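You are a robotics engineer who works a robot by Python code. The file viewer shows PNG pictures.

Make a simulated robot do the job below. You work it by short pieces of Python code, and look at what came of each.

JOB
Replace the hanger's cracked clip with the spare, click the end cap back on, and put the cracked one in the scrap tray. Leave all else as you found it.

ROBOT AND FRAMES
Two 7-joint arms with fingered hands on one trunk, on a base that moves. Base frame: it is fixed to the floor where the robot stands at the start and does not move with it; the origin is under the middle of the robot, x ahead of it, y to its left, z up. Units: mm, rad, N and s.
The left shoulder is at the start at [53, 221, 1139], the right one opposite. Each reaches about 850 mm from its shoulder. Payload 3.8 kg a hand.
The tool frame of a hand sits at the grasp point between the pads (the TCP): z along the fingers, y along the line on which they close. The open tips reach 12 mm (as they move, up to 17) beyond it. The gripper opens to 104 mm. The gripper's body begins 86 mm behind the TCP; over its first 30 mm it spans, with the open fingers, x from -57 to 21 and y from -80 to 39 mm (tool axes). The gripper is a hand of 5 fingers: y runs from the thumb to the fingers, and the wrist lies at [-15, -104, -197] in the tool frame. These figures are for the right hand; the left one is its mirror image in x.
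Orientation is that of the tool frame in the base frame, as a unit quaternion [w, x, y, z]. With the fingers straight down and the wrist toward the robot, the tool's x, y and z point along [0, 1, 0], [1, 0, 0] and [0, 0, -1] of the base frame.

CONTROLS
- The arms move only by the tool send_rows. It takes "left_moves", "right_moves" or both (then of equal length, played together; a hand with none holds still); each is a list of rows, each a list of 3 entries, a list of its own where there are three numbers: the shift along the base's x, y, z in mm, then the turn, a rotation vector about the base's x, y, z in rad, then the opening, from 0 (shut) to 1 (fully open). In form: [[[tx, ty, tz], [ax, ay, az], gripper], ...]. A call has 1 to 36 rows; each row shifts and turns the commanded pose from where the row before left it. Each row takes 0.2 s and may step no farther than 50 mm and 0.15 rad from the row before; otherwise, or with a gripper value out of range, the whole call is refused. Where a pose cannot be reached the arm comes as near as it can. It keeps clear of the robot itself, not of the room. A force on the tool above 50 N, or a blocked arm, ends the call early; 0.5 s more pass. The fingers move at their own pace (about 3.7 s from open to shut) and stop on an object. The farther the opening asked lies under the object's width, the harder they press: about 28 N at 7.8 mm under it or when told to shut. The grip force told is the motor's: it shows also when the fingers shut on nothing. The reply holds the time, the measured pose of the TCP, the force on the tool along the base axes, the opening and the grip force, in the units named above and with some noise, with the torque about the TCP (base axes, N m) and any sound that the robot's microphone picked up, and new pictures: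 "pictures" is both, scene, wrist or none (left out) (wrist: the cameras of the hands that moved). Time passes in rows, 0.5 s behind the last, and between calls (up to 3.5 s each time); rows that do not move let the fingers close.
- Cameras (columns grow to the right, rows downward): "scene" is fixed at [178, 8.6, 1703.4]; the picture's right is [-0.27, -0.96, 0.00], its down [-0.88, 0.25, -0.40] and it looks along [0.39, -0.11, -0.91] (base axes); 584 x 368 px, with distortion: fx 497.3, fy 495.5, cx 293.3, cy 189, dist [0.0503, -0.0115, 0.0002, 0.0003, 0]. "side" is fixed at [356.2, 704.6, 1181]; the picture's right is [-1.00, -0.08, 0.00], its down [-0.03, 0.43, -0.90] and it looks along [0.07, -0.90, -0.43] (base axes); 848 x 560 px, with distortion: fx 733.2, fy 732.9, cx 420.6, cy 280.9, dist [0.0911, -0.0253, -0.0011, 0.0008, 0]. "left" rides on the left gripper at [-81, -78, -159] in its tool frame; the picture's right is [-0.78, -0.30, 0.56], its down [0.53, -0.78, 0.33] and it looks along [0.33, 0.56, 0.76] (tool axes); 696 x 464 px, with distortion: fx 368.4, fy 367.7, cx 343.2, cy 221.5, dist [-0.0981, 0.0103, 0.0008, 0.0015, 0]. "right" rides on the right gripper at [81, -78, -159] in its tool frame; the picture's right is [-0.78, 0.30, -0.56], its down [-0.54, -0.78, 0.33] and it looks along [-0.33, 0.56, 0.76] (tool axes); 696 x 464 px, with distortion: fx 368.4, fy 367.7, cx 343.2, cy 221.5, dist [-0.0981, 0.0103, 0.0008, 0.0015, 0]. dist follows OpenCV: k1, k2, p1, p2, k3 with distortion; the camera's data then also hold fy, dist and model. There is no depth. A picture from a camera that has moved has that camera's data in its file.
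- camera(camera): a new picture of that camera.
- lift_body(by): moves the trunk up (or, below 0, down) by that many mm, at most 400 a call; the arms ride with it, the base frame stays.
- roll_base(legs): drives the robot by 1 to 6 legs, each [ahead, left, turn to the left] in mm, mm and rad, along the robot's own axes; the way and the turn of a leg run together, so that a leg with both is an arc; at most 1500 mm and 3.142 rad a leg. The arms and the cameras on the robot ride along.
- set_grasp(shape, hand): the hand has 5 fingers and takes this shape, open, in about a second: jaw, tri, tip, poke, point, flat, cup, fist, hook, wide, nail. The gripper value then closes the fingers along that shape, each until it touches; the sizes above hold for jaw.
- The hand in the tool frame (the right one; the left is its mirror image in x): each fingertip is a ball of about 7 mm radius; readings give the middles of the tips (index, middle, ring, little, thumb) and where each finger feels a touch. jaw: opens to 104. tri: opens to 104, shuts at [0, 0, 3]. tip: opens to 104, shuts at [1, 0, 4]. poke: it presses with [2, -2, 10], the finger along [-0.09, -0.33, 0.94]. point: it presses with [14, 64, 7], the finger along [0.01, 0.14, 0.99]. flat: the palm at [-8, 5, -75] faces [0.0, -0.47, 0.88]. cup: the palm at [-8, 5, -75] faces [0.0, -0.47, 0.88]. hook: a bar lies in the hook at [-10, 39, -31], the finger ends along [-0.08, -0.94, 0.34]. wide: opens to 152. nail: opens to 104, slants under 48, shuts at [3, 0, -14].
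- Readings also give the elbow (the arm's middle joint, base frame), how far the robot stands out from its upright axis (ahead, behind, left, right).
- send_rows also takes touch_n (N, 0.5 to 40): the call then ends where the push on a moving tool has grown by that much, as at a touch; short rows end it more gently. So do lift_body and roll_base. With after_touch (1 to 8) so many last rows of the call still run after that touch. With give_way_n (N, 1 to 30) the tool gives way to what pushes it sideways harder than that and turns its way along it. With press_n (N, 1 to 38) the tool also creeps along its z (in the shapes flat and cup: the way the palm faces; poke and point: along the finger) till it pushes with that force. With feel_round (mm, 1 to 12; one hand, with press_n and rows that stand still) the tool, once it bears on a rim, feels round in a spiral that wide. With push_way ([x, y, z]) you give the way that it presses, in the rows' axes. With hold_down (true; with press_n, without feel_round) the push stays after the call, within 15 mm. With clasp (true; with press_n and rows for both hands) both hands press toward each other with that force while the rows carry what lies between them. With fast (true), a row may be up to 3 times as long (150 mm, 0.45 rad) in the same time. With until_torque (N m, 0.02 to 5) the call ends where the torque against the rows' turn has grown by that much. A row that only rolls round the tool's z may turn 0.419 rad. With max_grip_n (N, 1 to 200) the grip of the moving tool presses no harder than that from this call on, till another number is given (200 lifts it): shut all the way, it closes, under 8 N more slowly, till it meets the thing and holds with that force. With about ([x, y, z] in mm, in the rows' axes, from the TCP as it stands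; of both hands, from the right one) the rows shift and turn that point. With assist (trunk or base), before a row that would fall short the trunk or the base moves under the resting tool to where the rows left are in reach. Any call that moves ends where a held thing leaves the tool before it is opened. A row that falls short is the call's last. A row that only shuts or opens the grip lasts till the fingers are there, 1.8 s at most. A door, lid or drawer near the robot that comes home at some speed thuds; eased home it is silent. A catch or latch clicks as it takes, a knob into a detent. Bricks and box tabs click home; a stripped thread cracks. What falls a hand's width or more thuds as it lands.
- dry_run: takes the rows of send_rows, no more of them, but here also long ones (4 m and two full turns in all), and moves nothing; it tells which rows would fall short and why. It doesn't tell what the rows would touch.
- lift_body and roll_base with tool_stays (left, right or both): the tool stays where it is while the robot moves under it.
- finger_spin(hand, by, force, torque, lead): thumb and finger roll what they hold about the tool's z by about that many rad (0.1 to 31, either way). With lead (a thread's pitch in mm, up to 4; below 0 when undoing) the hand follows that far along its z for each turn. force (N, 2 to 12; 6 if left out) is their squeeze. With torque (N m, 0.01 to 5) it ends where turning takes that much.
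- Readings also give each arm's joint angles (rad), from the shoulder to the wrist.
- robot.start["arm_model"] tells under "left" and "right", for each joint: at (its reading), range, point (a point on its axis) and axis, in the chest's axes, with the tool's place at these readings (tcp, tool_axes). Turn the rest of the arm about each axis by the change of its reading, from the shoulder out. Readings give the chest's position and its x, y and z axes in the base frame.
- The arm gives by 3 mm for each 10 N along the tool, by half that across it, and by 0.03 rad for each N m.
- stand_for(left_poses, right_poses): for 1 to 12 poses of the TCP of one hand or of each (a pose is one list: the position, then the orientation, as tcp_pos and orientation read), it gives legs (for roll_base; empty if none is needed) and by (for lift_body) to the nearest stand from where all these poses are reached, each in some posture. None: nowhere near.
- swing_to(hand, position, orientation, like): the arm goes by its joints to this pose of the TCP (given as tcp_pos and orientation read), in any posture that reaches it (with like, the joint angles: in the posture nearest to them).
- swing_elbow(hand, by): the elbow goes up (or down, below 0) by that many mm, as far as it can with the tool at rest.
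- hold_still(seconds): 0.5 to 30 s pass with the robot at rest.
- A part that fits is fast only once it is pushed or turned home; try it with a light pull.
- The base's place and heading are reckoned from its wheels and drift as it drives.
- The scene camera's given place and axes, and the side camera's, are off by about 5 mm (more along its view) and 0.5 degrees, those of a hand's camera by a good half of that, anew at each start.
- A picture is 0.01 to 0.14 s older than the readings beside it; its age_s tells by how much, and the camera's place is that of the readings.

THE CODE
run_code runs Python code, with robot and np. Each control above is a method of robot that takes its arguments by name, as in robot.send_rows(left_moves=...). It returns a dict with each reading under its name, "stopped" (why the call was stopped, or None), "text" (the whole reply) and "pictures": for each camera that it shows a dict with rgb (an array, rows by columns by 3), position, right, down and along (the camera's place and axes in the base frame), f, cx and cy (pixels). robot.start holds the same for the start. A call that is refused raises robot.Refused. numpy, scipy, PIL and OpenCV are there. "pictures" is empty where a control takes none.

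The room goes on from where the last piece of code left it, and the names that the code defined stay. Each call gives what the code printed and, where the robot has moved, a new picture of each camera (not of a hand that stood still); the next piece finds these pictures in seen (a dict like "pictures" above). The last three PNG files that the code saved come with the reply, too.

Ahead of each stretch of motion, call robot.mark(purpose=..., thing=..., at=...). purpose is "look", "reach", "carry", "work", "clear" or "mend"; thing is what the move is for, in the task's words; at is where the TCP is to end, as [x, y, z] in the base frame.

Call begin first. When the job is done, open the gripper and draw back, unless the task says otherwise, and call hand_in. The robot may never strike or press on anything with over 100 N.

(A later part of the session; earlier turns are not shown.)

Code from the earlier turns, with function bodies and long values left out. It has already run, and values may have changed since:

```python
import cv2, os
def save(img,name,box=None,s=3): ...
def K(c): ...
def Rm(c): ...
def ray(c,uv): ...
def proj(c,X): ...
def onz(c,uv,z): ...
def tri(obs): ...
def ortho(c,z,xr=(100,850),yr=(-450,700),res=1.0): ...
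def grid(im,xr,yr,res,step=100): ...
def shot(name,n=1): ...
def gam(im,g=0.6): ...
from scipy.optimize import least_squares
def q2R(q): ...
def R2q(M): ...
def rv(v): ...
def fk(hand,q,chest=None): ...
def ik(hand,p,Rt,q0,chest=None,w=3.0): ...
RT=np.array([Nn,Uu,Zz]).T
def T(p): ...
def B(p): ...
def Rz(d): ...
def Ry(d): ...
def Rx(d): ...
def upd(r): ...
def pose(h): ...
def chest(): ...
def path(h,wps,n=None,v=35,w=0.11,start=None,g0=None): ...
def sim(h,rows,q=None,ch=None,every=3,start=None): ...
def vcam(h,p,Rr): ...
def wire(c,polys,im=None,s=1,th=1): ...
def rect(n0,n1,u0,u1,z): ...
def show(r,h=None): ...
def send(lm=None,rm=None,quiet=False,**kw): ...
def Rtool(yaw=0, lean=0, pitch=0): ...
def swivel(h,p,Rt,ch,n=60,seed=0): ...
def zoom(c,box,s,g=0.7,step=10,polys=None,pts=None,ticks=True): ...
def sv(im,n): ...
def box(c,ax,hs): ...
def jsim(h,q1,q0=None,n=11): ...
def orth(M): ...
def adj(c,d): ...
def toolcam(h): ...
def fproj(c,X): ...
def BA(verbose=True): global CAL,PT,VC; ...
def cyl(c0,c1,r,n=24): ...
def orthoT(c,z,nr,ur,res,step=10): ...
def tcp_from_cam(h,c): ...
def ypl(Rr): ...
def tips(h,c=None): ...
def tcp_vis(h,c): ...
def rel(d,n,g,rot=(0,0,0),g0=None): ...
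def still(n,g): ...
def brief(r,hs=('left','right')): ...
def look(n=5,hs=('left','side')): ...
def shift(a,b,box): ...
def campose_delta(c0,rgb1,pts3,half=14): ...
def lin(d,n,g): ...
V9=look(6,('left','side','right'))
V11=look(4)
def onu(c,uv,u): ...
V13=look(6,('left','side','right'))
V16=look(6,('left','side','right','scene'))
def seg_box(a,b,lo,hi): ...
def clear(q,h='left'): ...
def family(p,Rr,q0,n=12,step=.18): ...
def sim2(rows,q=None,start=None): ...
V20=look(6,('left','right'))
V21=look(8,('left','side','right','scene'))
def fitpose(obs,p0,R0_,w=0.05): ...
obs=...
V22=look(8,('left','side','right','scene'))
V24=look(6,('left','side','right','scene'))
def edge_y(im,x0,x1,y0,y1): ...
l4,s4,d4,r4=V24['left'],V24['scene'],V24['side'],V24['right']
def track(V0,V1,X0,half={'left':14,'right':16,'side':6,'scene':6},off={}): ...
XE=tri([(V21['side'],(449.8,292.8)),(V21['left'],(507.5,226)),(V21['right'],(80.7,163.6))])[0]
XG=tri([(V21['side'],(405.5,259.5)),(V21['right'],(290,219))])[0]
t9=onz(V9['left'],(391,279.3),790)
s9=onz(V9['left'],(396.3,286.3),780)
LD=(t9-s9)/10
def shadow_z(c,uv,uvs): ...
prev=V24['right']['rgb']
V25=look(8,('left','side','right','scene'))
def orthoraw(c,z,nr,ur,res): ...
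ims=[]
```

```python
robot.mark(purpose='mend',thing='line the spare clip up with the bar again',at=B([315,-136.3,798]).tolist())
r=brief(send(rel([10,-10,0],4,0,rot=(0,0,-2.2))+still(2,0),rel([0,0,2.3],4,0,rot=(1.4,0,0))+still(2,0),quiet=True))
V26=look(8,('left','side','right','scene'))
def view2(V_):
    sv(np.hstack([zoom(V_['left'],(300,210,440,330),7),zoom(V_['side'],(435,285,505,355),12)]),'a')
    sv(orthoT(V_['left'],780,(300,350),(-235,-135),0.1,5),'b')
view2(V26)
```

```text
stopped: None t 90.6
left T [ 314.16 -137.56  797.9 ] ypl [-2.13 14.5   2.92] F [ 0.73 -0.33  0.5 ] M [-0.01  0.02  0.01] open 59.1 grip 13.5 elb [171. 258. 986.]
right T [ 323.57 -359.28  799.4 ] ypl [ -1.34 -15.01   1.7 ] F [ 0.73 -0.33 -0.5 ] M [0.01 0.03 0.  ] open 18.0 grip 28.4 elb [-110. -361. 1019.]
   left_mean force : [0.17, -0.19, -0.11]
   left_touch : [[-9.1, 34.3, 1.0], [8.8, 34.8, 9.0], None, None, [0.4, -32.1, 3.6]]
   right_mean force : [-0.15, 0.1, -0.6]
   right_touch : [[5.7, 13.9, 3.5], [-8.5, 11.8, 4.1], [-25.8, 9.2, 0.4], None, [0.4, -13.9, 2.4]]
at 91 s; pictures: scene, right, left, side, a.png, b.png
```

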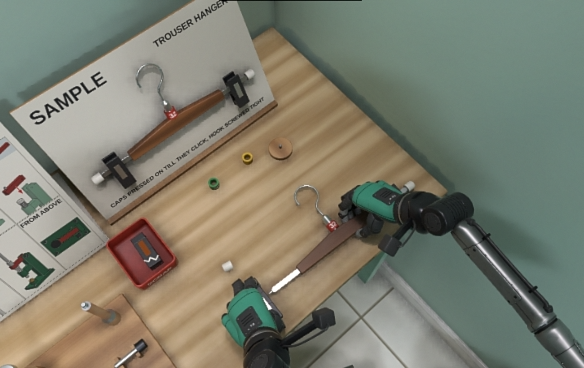

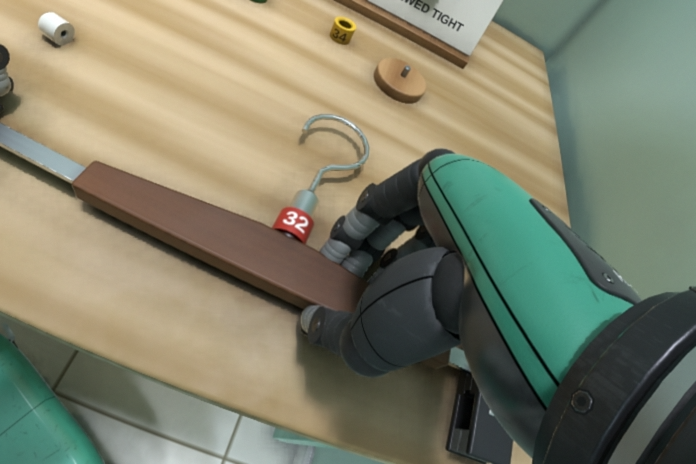

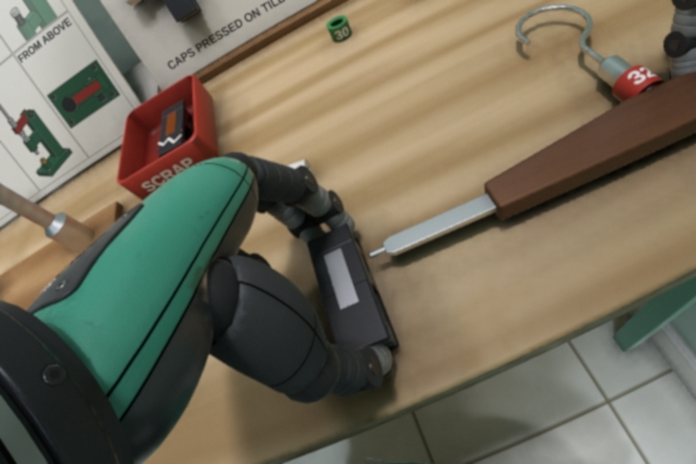

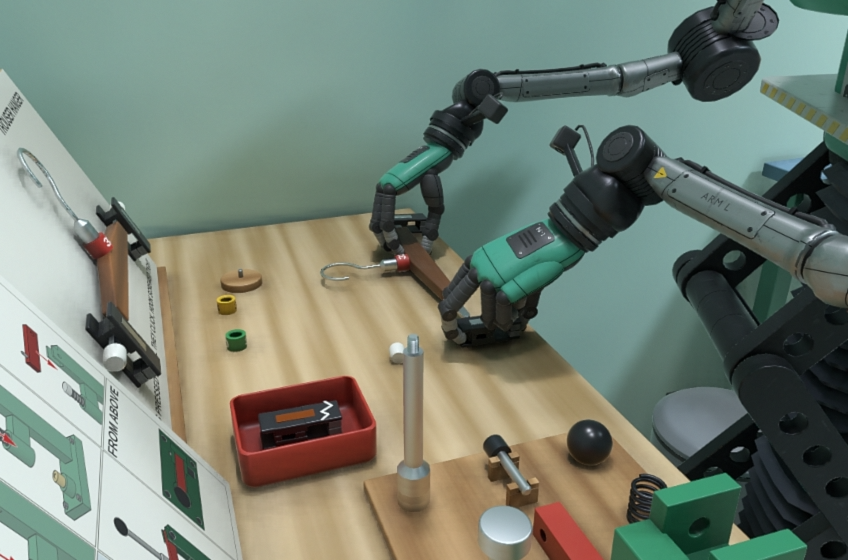

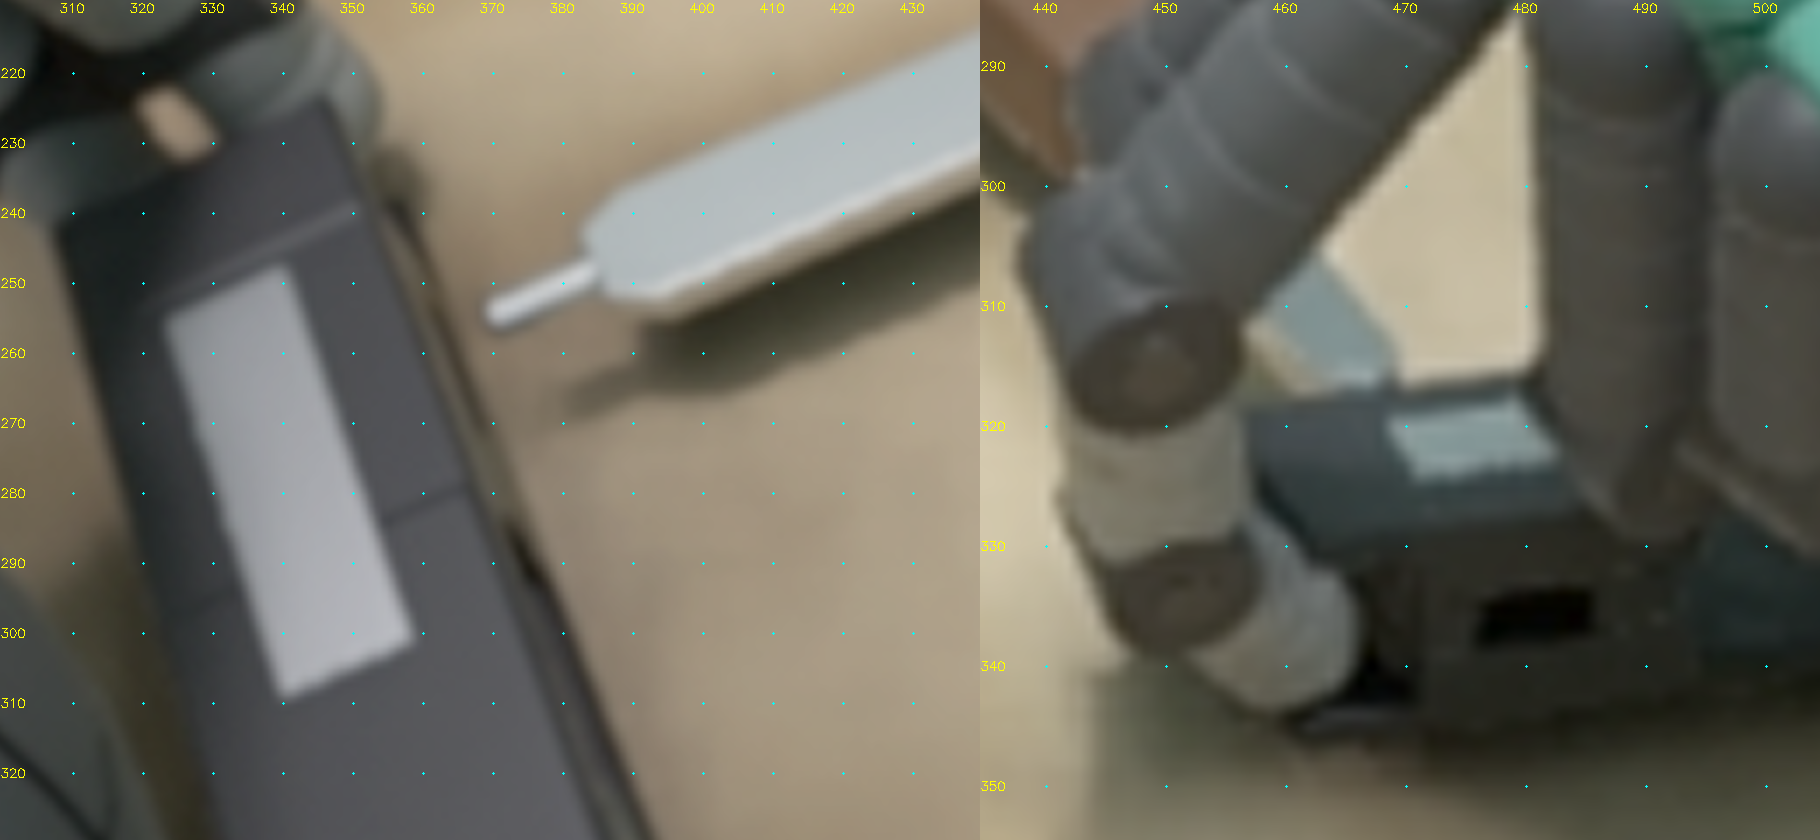

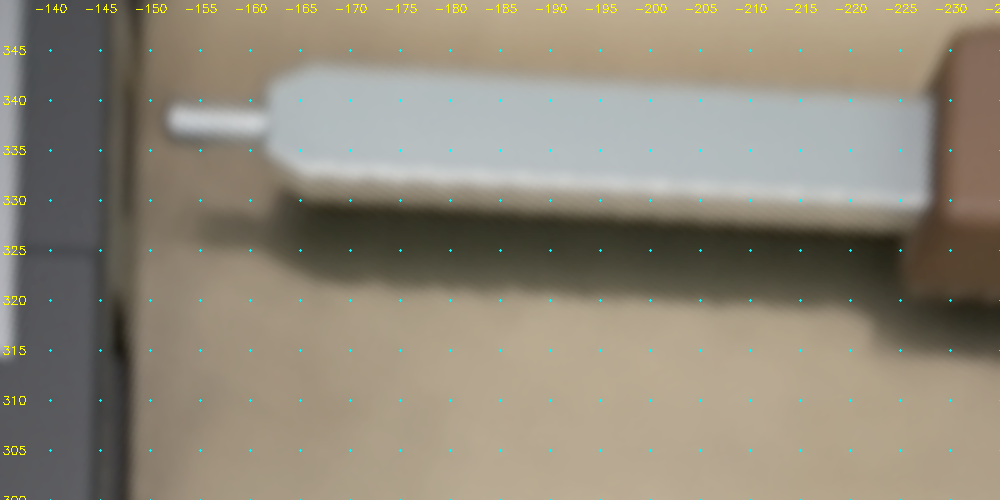

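```python
def relfit(V_,dl,slot,strips,tipL,barL,edgeS,tipS=None):
    l,d=V_['left'],V_['side'];pv=tcp_vis('left',l)[0]
    co=[('l',m,np.array(uv)+dl) for _,m,uv in obs]+[('d',(0,12.5,0),slot)]*2+[('d',(9,-5,10.3),strips[0]),('d',(9,5,10.3),strips[1])]
    def f(x):
        lc=dict(l);lc['position']=l['position']+x[12:15];C={'l':lc,'d':d}
        Rc=RT@rv(x[3:6]);Rb=RT@rv(x[9:12]);r=[]
        for k,m,uv in co: r+=list((fproj(C[k],x[:3]+Rc@np.array(m,float)*(1+x[15]*(k=='l')))-uv)/0.5)
        r+=list((fproj(lc,x[6:9])-tipL)/0.4)
        for m,uv in zip([(5,-69.5,2),(-5,-69.5,2)],barL): r+=list((fproj(lc,x[6:9]+Rb@np.array(m,float))-uv)/1.5)
        a,b=[fproj(d,x[6:9]+Rb@np.array(m,float)) for m in[(-5,-13,2),(-5,-60,2)]];t=(b-a)/np.linalg.norm(b-a)
        for uv in edgeS: r.append((t[0]*(uv[1]-a[1])-t[1]*(uv[0]-a[0]))/0.25)
        if tipS: r+=list((fproj(d,x[6:9])-tipS)/0.4)
        return np.r_[r,x[12:15]/0.7,x[15]/0.02,x[3:5]/0.03,(x[9]-0.012)/0.012,x[10]/0.02]
    s=least_squares(f,np.r_[pv,0,0,0,pv+B([12,-20,-5]),np.zeros(7)],x_scale=[1,1,1,.01,.01,.01]*2+[1,1,1,.01]);x=s.x
    mouth=x[:3]+RT@rv(x[3:6])@np.array([0,-12.5,0])
    print('mouth',T(mouth),np.degrees(x[3:6]),'tip',T(x[6:9]),np.degrees(x[9:12]),'tip-mouth',T(x[6:9]-mouth),'cost',round(s.cost,1));return T(x[6:9]-mouth)
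def edge_x(im,ys,x0,x1):
    g=im[...,0].astype(float)-im[...,2];out=[]
    for y in ys:
        row=im[y,x0:x1+1,0].astype(float);d=np.maximum(np.diff(row),0);i=np.argmax(d);j=np.arange(max(i-1,0),min(i+2,len(d)));out.append((x0+.5+np.sum(j*d[j])/np.sum(d[j]),y))
    return out
e22=edge_x(V22['side']['rgb'],range(310,315),472,484);e26=edge_x(V26['side']['rgb'],range(307,313),461,473);print(np.array(e22).T,np.array(e26).T)
relfit(V22,np.array([.35,.09]),(492.5,336),[(479,320),(483,325.5)],(374,260),[(491.5,198),(500.5,212)],e22)
dl=shift(V21['left']['rgb'],V26['left']['rgb'],(318,243,352,315))[:2];print(dl)
relfit(V26,dl,(480.7,335.7),[(468.3,319.2),(471,324.7)],(369,254.7),[(488,194),(496,208)],e26)
e20=edge_x(V20['side']['rgb'],range(308,317),468,484);c=V20['side']
print('check V20',[onu(c,p,-175) for p in e20[4:5]],proj(c,B([[314.6-5,-180,785.6+2],[314.6-5,-170,785.4+2]])),np.array(e20).T)
sv(np.hstack([zoom(V22['left'],(470,180,520,230),14),zoom(V26['left'],(470,180,520,230),14)]),'a')
```

```text
[[475.66 476.53 477.46 478.32 479.25]
 [310.   311.   312.   313.   314.  ]] [[461.77 464.81 465.62 466.5  467.33 468.37]
 [307.   308.   309.   310.   311.   312.  ]]
mouth [ 316.47 -143.85  792.87] [-0.46 -0.28 -0.4 ] tip [ 316.53 -149.71  792.19] [ 0.49 -0.02 -0.58] tip-mouth [ 0.06 -5.87 -0.68] cost 11.4
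[ 0.77 -0.4 ]
mouth [ 326.72 -148.8   792.82] [-0.3  -0.46 -2.82] tip [ 328.78 -153.23  795.19] [ 2.31 -0.22 -2.05] tip-mouth [ 2.06 -4.43  2.37] cost 33.2
check V20 [array([ 313.11, -175.  ,  792.1 ])] [[475.25 313.05]
 [478.86 317.18]] [[470.52 471.4  472.52 473.35 474.31 474.88 476.21 476.72 477.61]
 [308.   309.   310.   311.   312.   313.   314.   315.   316.  ]]
at 91 s; pictures: a.png
```

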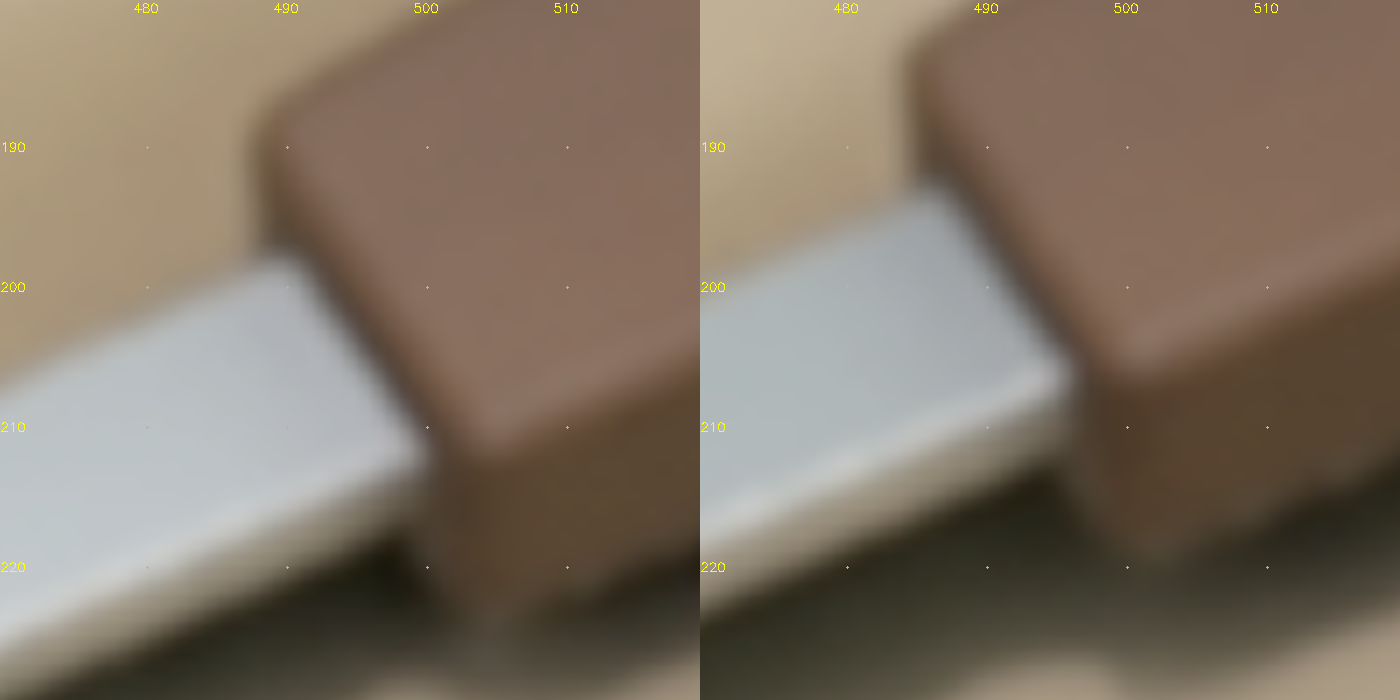

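```python
relfit(V22,np.array([.35,.09]),(492.5,336),[(479,320),(483,325.5)],(374,260),[(490.3,197),(500.3,212)],e22)
dd=relfit(V26,dl,(480.7,335.7),[(468.3,319.2),(471,324.7)],(369,254.7),[(486.7,192.2),(496.3,207)],e26[1:])
c=shot('left',3);print(shift(V26['left']['rgb'],c['rgb'],(367,228,410,260)))
```

```text
mouth [ 316.46 -143.85  792.87] [-0.46 -0.28 -0.4 ] tip [ 316.47 -149.71  792.27] [ 0.48 -0.07 -0.23] tip-mouth [ 0.   -5.86 -0.59] cost 11.1
mouth [ 326.71 -148.8   792.82] [-0.3  -0.46 -2.83] tip [ 329.02 -153.19  794.97] [ 0.8  -0.08 -2.96] tip-mouth [ 2.31 -4.38  2.15] cost 12.3
[0.   0.01 1.  ]
at 91 s; pictures: none, as the robot has not moved
```

```python
robot.mark(purpose='work',thing='slide the spare clip onto the bar',at=B([313.5,-194,800]).tolist())
r=brief(send(lm=lin([2.0,-1.5,2.6],1,0)+lin([-0.4,-8,-0.1],2,0),quiet=True))
V27=look(6,('left','side','right','scene'));view2(V27)
print(shift(V26['right']['rgb'],V27['right']['rgb'],(60,150,125,205)),shift(V26['scene']['rgb'],V27['scene']['rgb'],(290,258,315,282)))
```

```text
stopped: None t 91.5
left T [ 316.18 -146.09  799.9 ] ypl [-2.13 14.5   2.92] F [-0.25  0.66  0.  ] M [0.04 0.02 0.01] open 58.8 grip 14.1 elb [172. 249. 984.]
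right T [ 323.44 -359.33  799.5 ] ypl [ -1.34 -15.01   1.7 ] F [ 0.22  0.23 -0.7 ] M [-0.    0.01 -0.04] open 18.0 grip 28.0 elb [-112. -364. 1018.]
   left_touch : [[-9.4, 35.0, 0.5], [8.1, 35.1, 7.8], None, None, [-0.5, -32.1, 3.9]]
   right_touch : [[5.6, 13.9, 4.6], [-8.5, 12.0, 3.8], [-26.4, 8.6, 0.0], None, [-0.3, -14.3, 3.1]]
[0.01 0.11 1.  ] [0.08 0.05 1.  ]
at 92 s; pictures: scene, left, side, a.png, b.png
```

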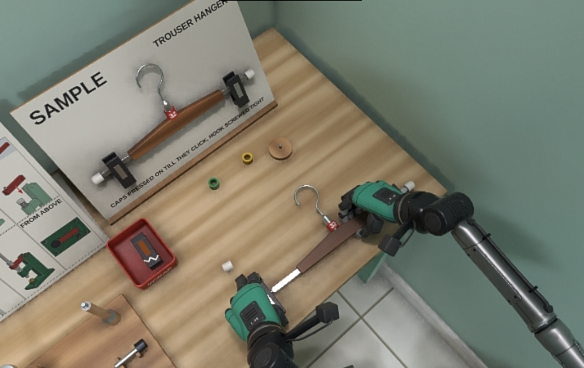

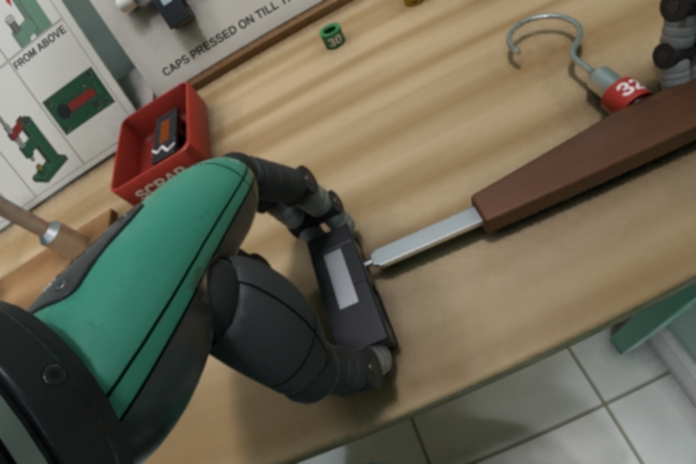

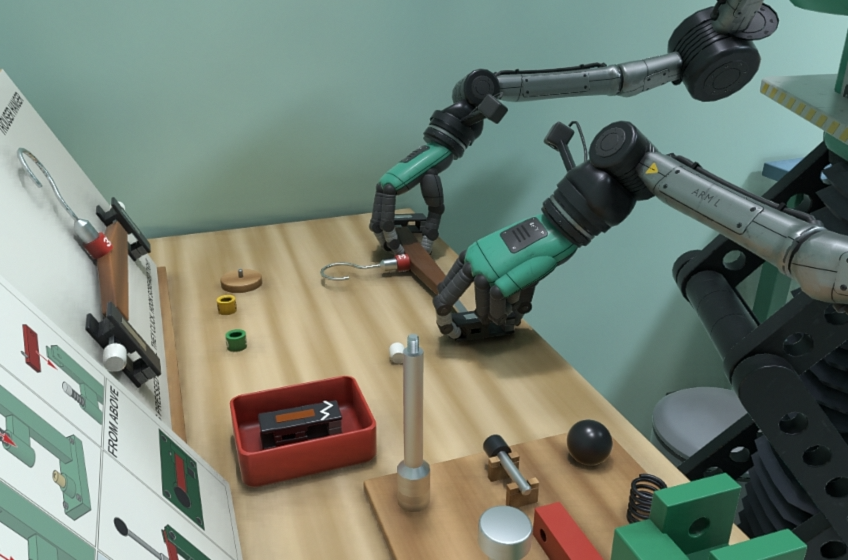

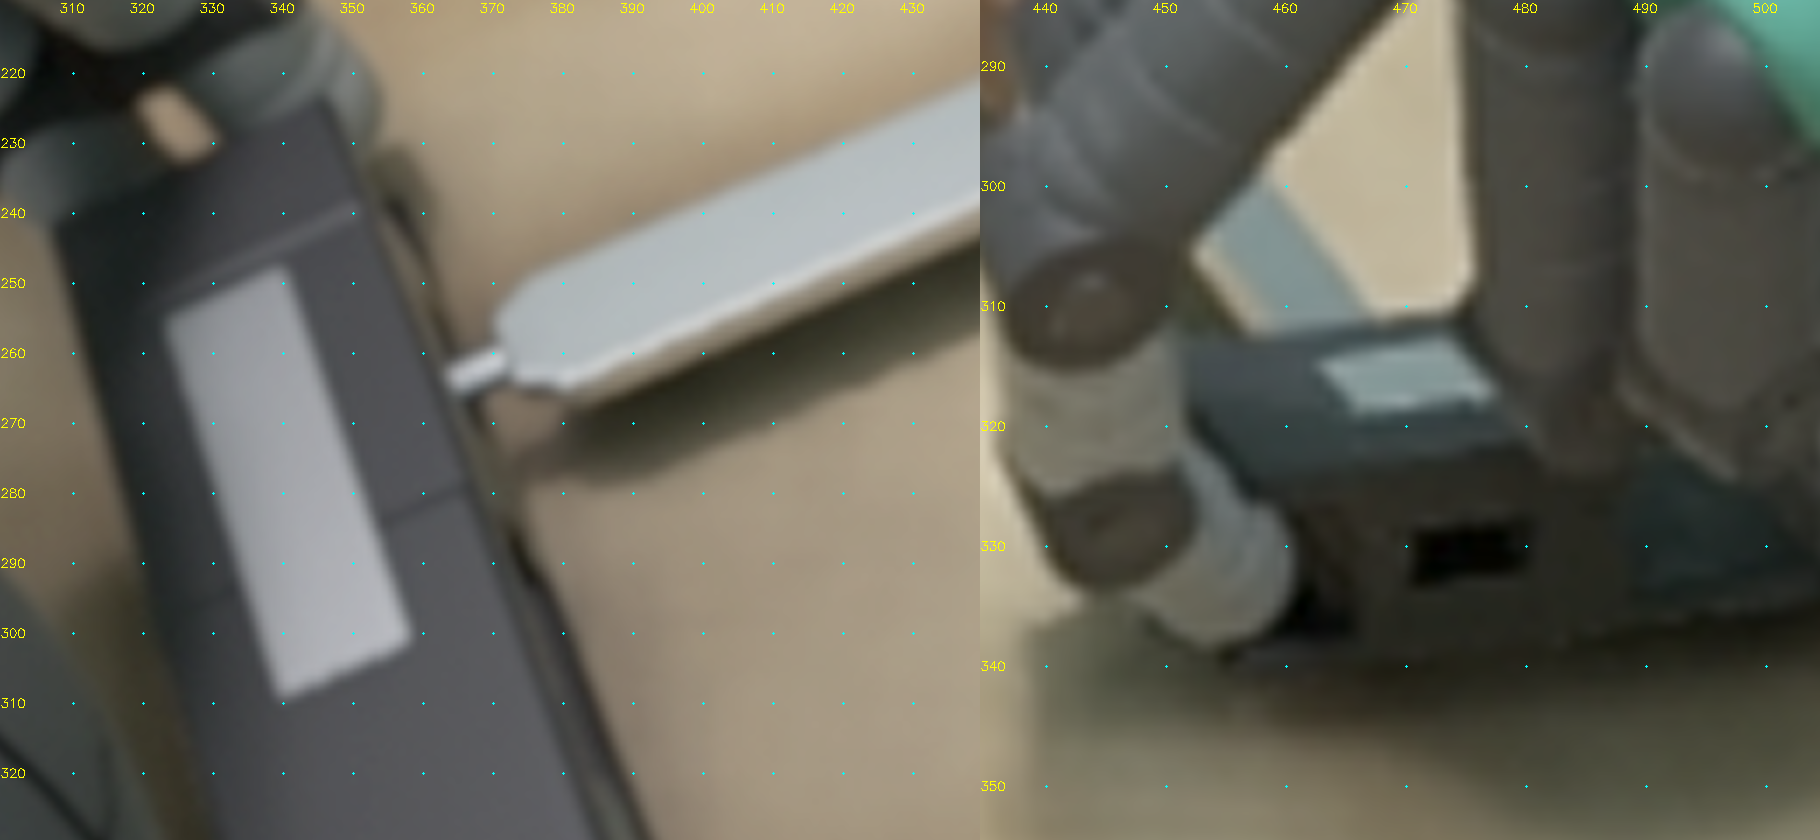

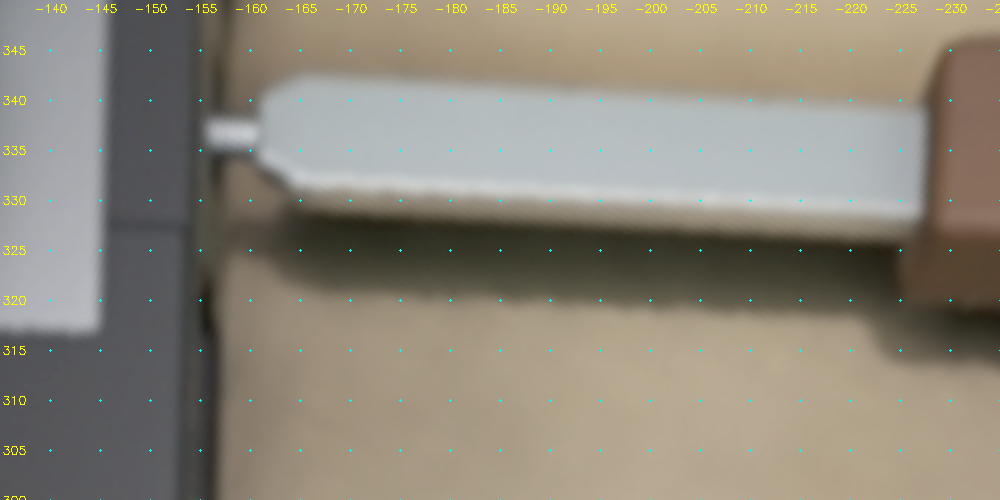

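```python
AX=np.array([0.05,1,0.014])
r=brief(send(lm=lin(-AX*13,5,0),touch_n=5,quiet=True))
c=shot('right',2);s=shift(V27['right']['rgb'],c['rgb'],(60,150,125,205));print(s)
if r['stopped'] is None and np.hypot(*s[:2])<4:
    r=brief(send(lm=lin(-AX*34,10,0),touch_n=7,quiet=True))
V28=look(6,('left','side','right','scene'));view2(V28)
sv(zoom(V28['right'],(0,80,150,240),5),'c')
```

```text
stopped: None t 92.9
left T [ 315.27 -159.32  799.5 ] ypl [-2.13 14.5   2.92] F [-0.95  0.33  0.1 ] M [ 0.01  0.03 -0.03] open 58.8 grip 13.8 elb [171. 234. 981.]
right T [ 323.48 -359.24  799.5 ] ypl [ -1.34 -15.01   1.7 ] F [ 0.89  0.25 -0.8 ] M [ 0.01  0.03 -0.01] open 18.0 grip 27.8 elb [-112. -364. 1018.]
   left_touch : [[-9.6, 35.4, 0.9], [8.0, 35.8, 7.8], None, None, [-0.2, -31.6, 2.8]]
   right_touch : [[6.0, 14.0, 3.9], [-8.9, 11.1, 4.1], [-25.3, 9.2, 0.4], None, [0.4, -14.5, 2.4]]
[ 0.49 -0.54  0.99]
stopped: None t 95.3
left T [ 313.99 -192.74  800.8 ] ypl [-2.13 14.5   2.92] F [-0.22 -0.23 -0.5 ] M [-0.03  0.    0.01] open 58.8 grip 13.6 elb [171. 201. 981.]
right T [ 323.44 -359.33  799.5 ] ypl [ -1.34 -15.01   1.7 ] F [ 0.48  0.33 -1.1 ] M [-0.01 -0.   -0.04] open 18.0 grip 27.7 elb [-113. -363. 1016.]
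   left_touch : [[-9.0, 34.9, 1.0], [8.2, 35.4, 8.2], None, None, [0.1, -31.9, 2.3]]
   right_touch : [[5.9, 14.4, 4.4], [-8.6, 11.7, 5.0], [-26.0, 9.1, -0.1], None, [0.0, -14.1, 3.2]]
at 95 s; pictures: scene, left, side, a.png, b.png, c.png
```

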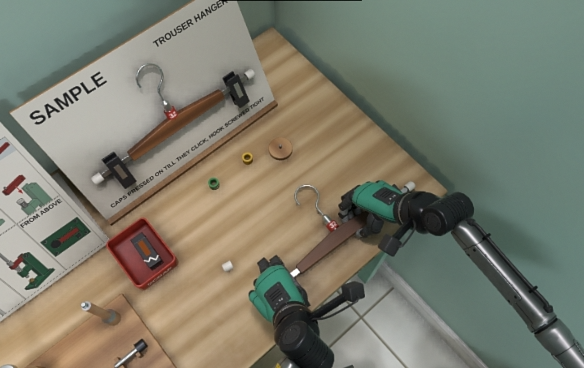

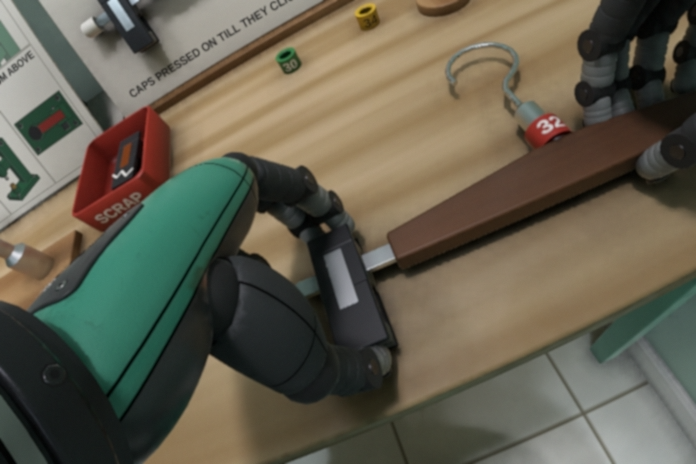

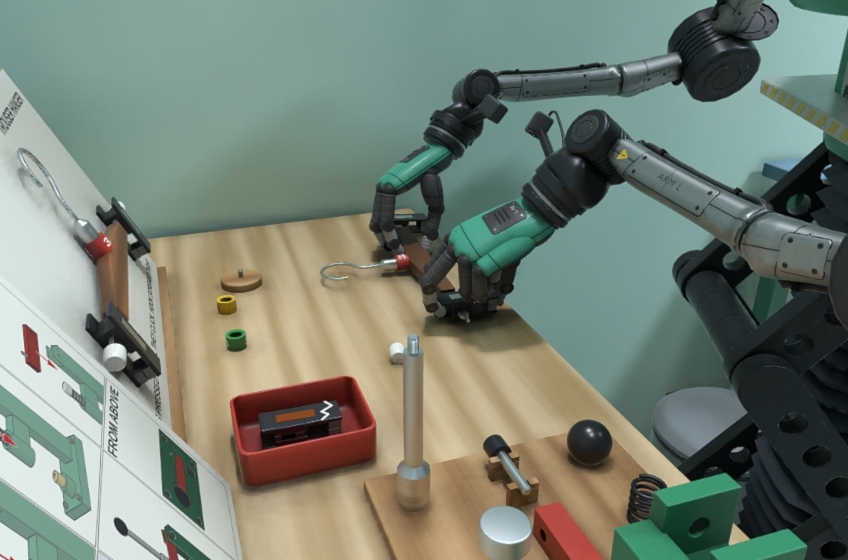

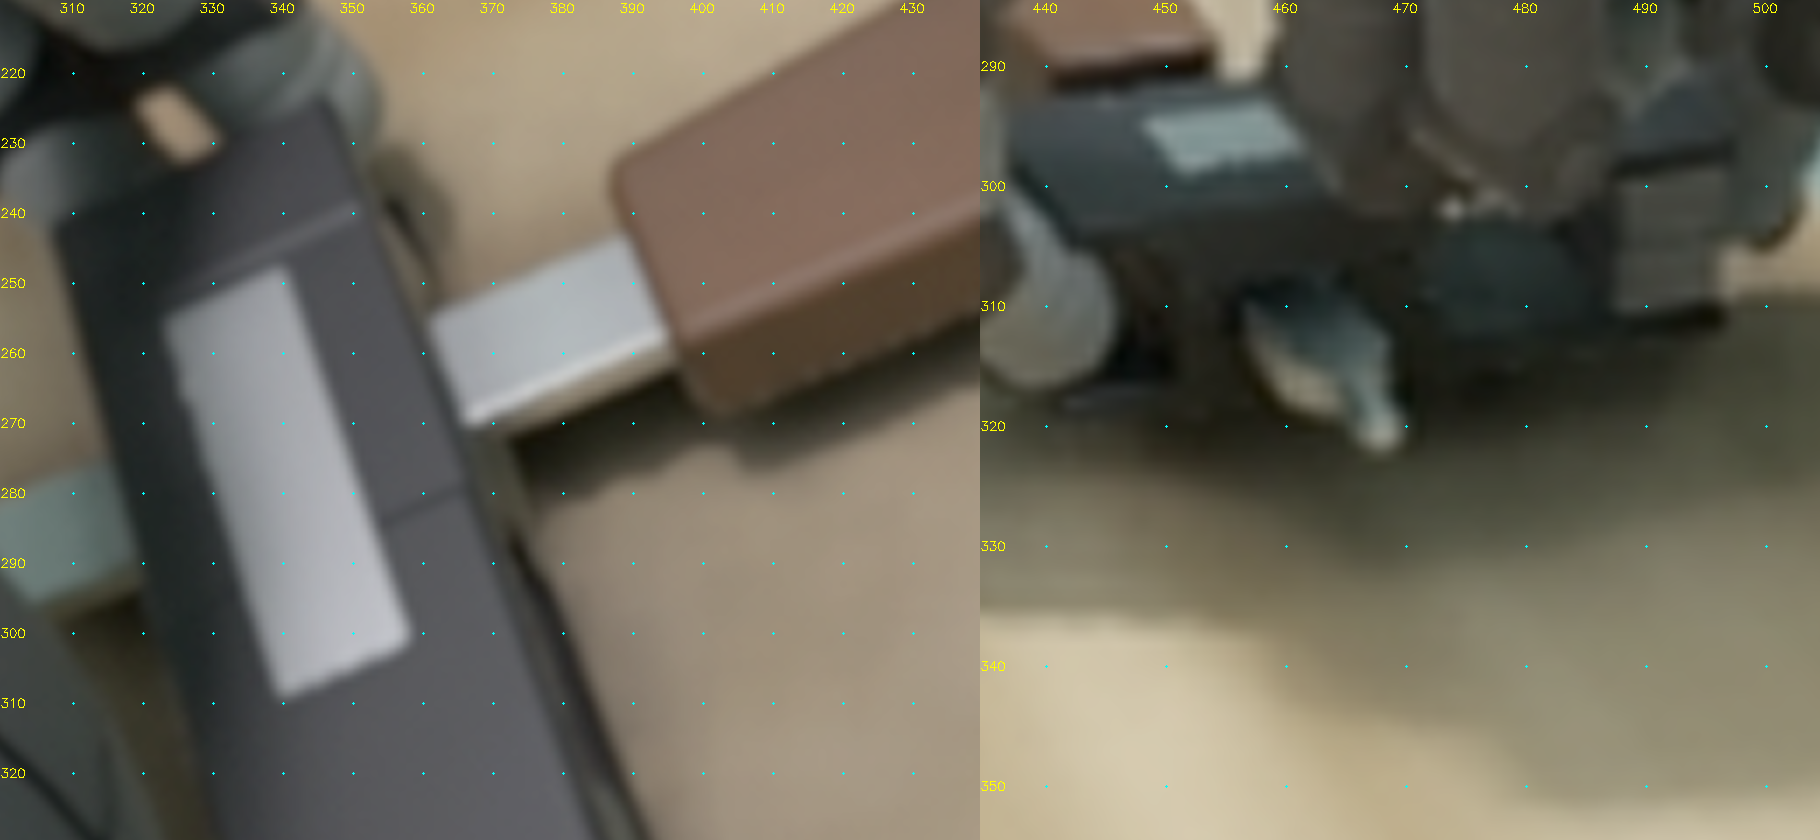

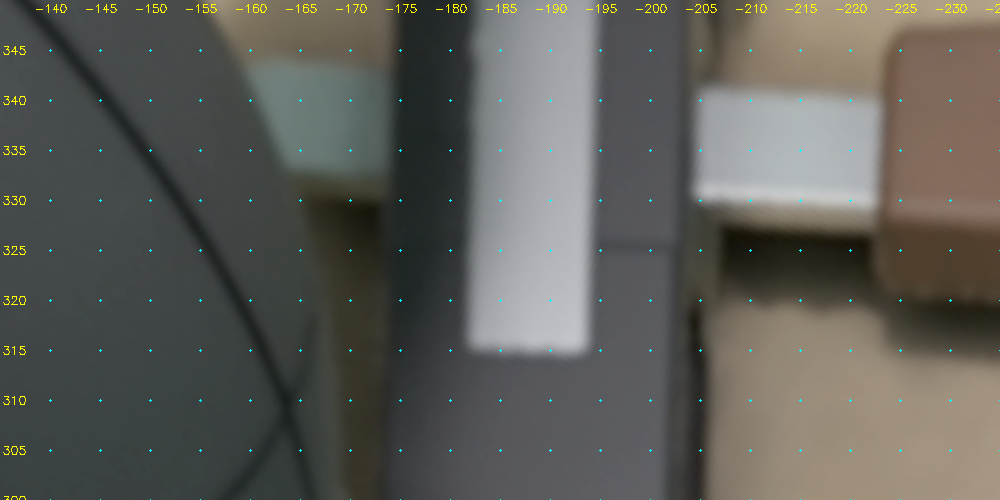

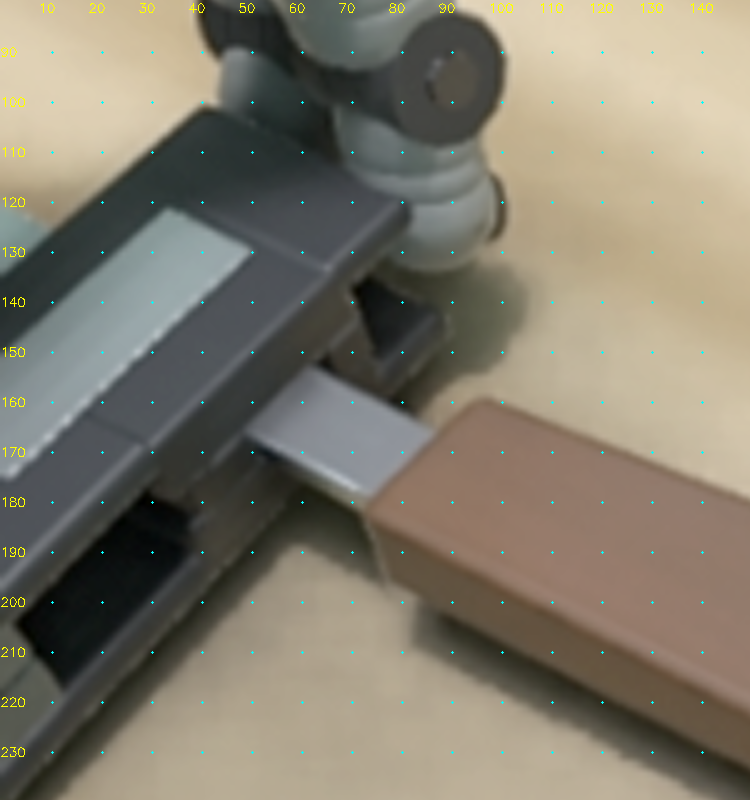

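```python
robot.mark(purpose='carry',thing='the hanger with the spare clip down onto the table',at=B([314,-193,795.6]).tolist())
r=brief(send(rel([0,0,-4.8],4,0)+still(2,0),rel([0,0,-4.4],4,0,rot=(-1.0,0,0))+still(2,0),quiet=True));print(T(tips('right')))
V29=look(6,('left','side','right','scene'));view2(V29)
```

```text
stopped: None t 96.6
left T [ 313.77 -192.97  796.  ] ypl [-2.13 14.5   2.92] F [ 0.59 -0.16  0.1 ] M [0.01 0.03 0.01] open 58.8 grip 14.2 elb [171. 201. 981.]
right T [ 322.18 -358.97  794.4 ] ypl [ -1.18 -14.     2.1 ] F [ 0.07 -0.8  -0.4 ] M [0.01 0.02 0.  ] open 17.3 grip 27.9 elb [-112. -364. 1017.]
   left_mean force : [0.2, 0.11, -0.43]
   left_touch : [[-9.6, 35.2, 0.7], [7.6, 35.4, 7.9], None, None, [-0.4, -31.9, 2.7]]
   right_mean force : [0.13, -0.14, -0.8]
   right_touch : [[6.2, 13.3, 3.7], [-11.0, 10.5, 3.8], [-27.5, 9.2, 0.2], None, [0.0, -14.0, 3.9]]
[[ 340.33 -353.63  792.17]
 [ 338.5  -370.06  787.91]
 [ 335.67 -387.06  788.51]
 [ 333.96 -403.6   797.53]
 [ 303.11 -357.68  791.22]]
at 97 s; pictures: scene, right, left, side, a.png, b.png
```

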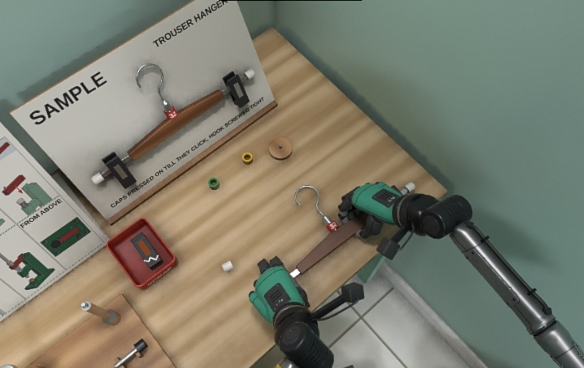

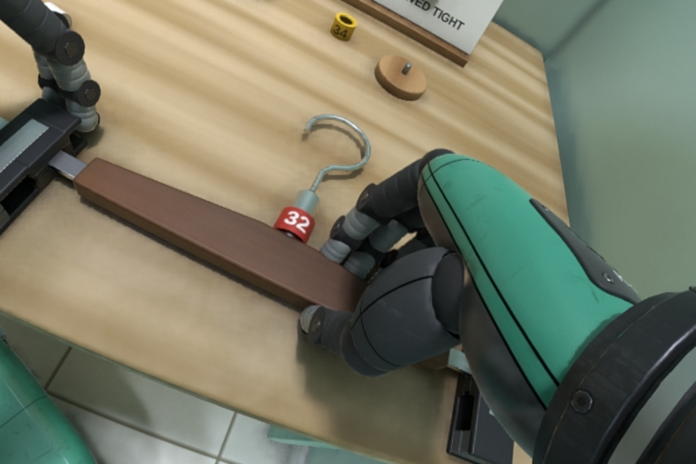

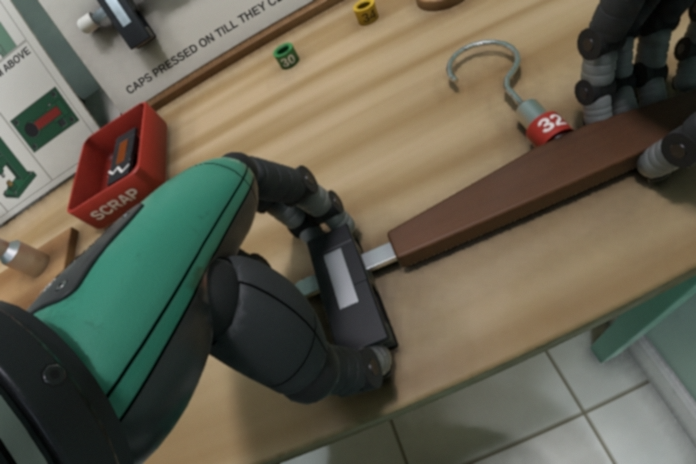

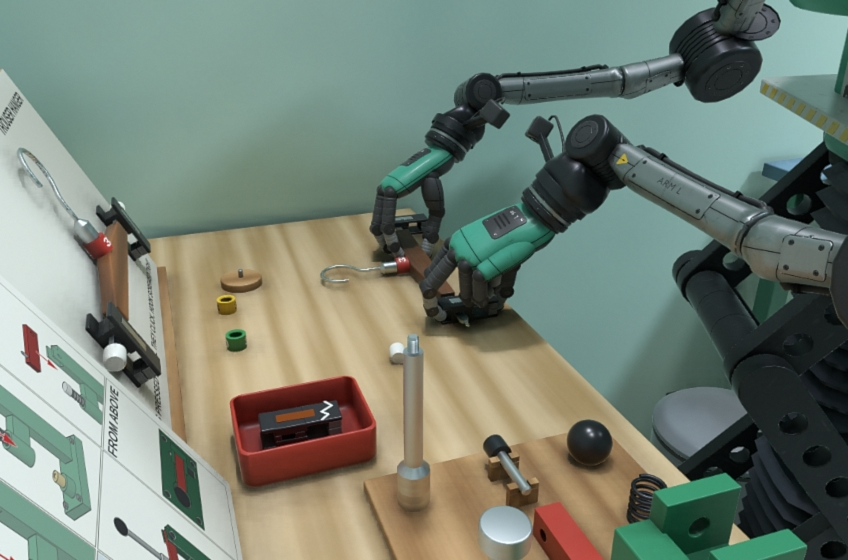

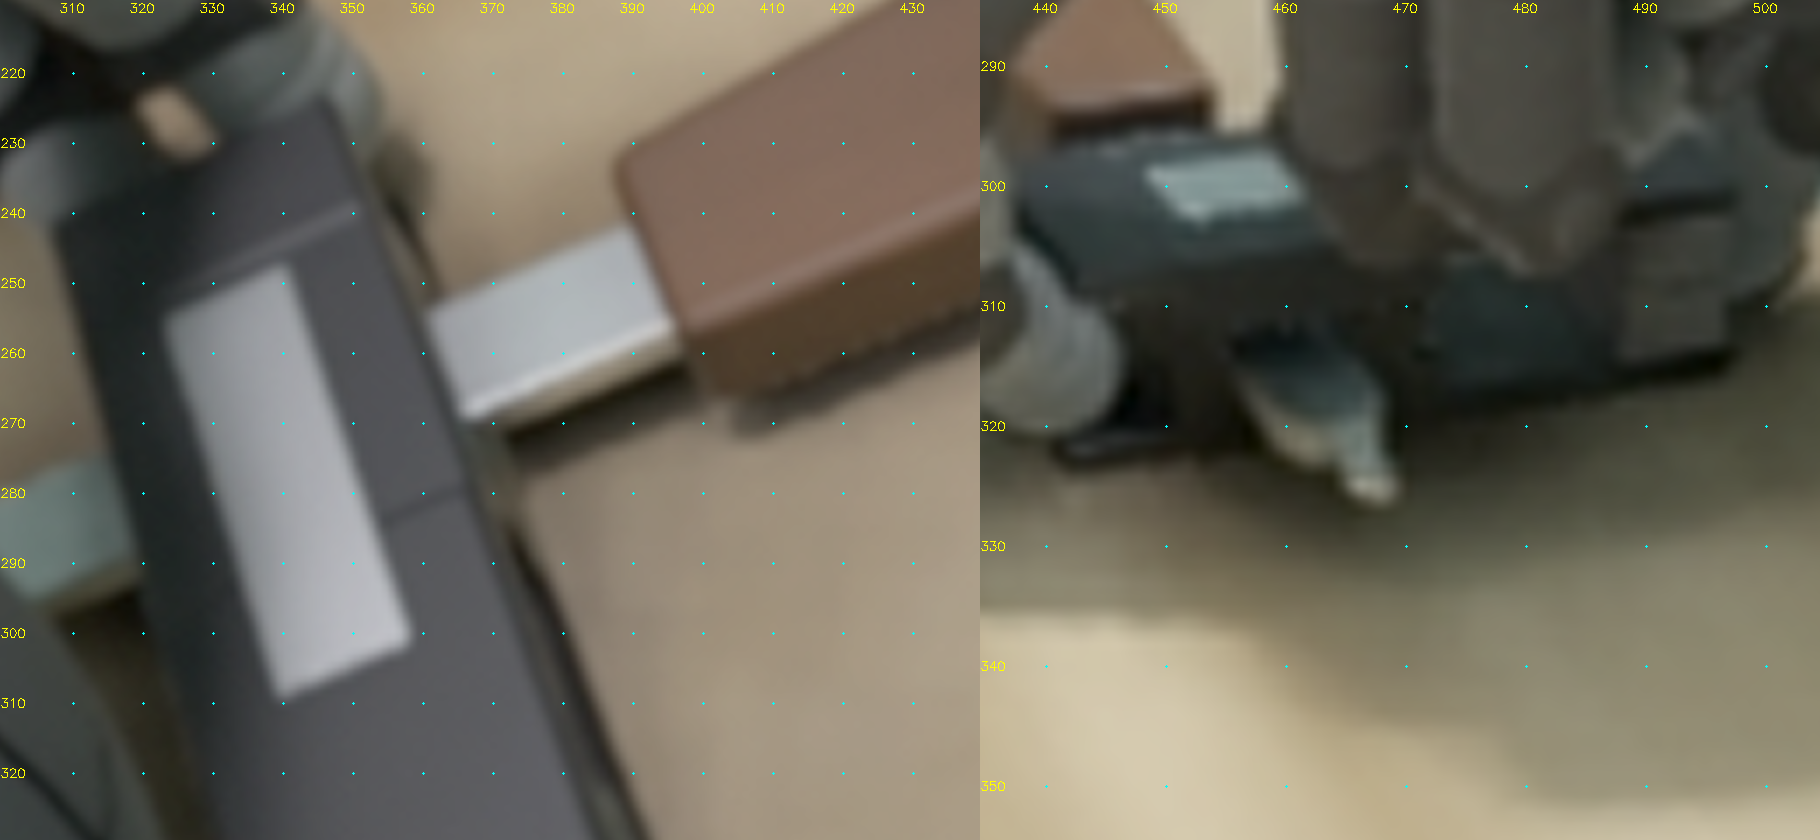

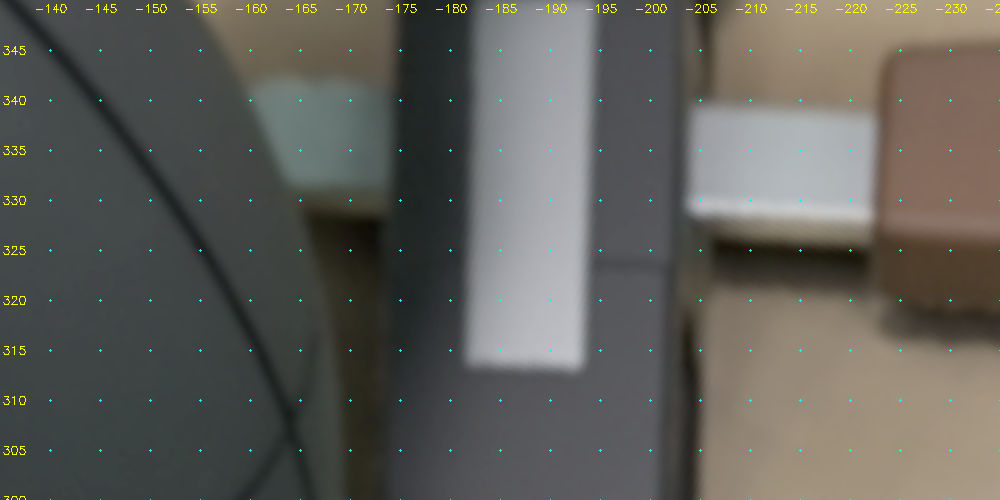

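```python
sv(np.hstack([orthoT(V_['left'],788,(400,440),(-150,-110),0.07,5) for V_ in(V11,V22,V24)]),'a')
sv(np.hstack([zoom(V26['right'],(30,3,85,53),16),zoom(V22['left'],(282,135,332,185),16)]),'b')
```

```text
at 97 s; pictures: a.png, b.png
```

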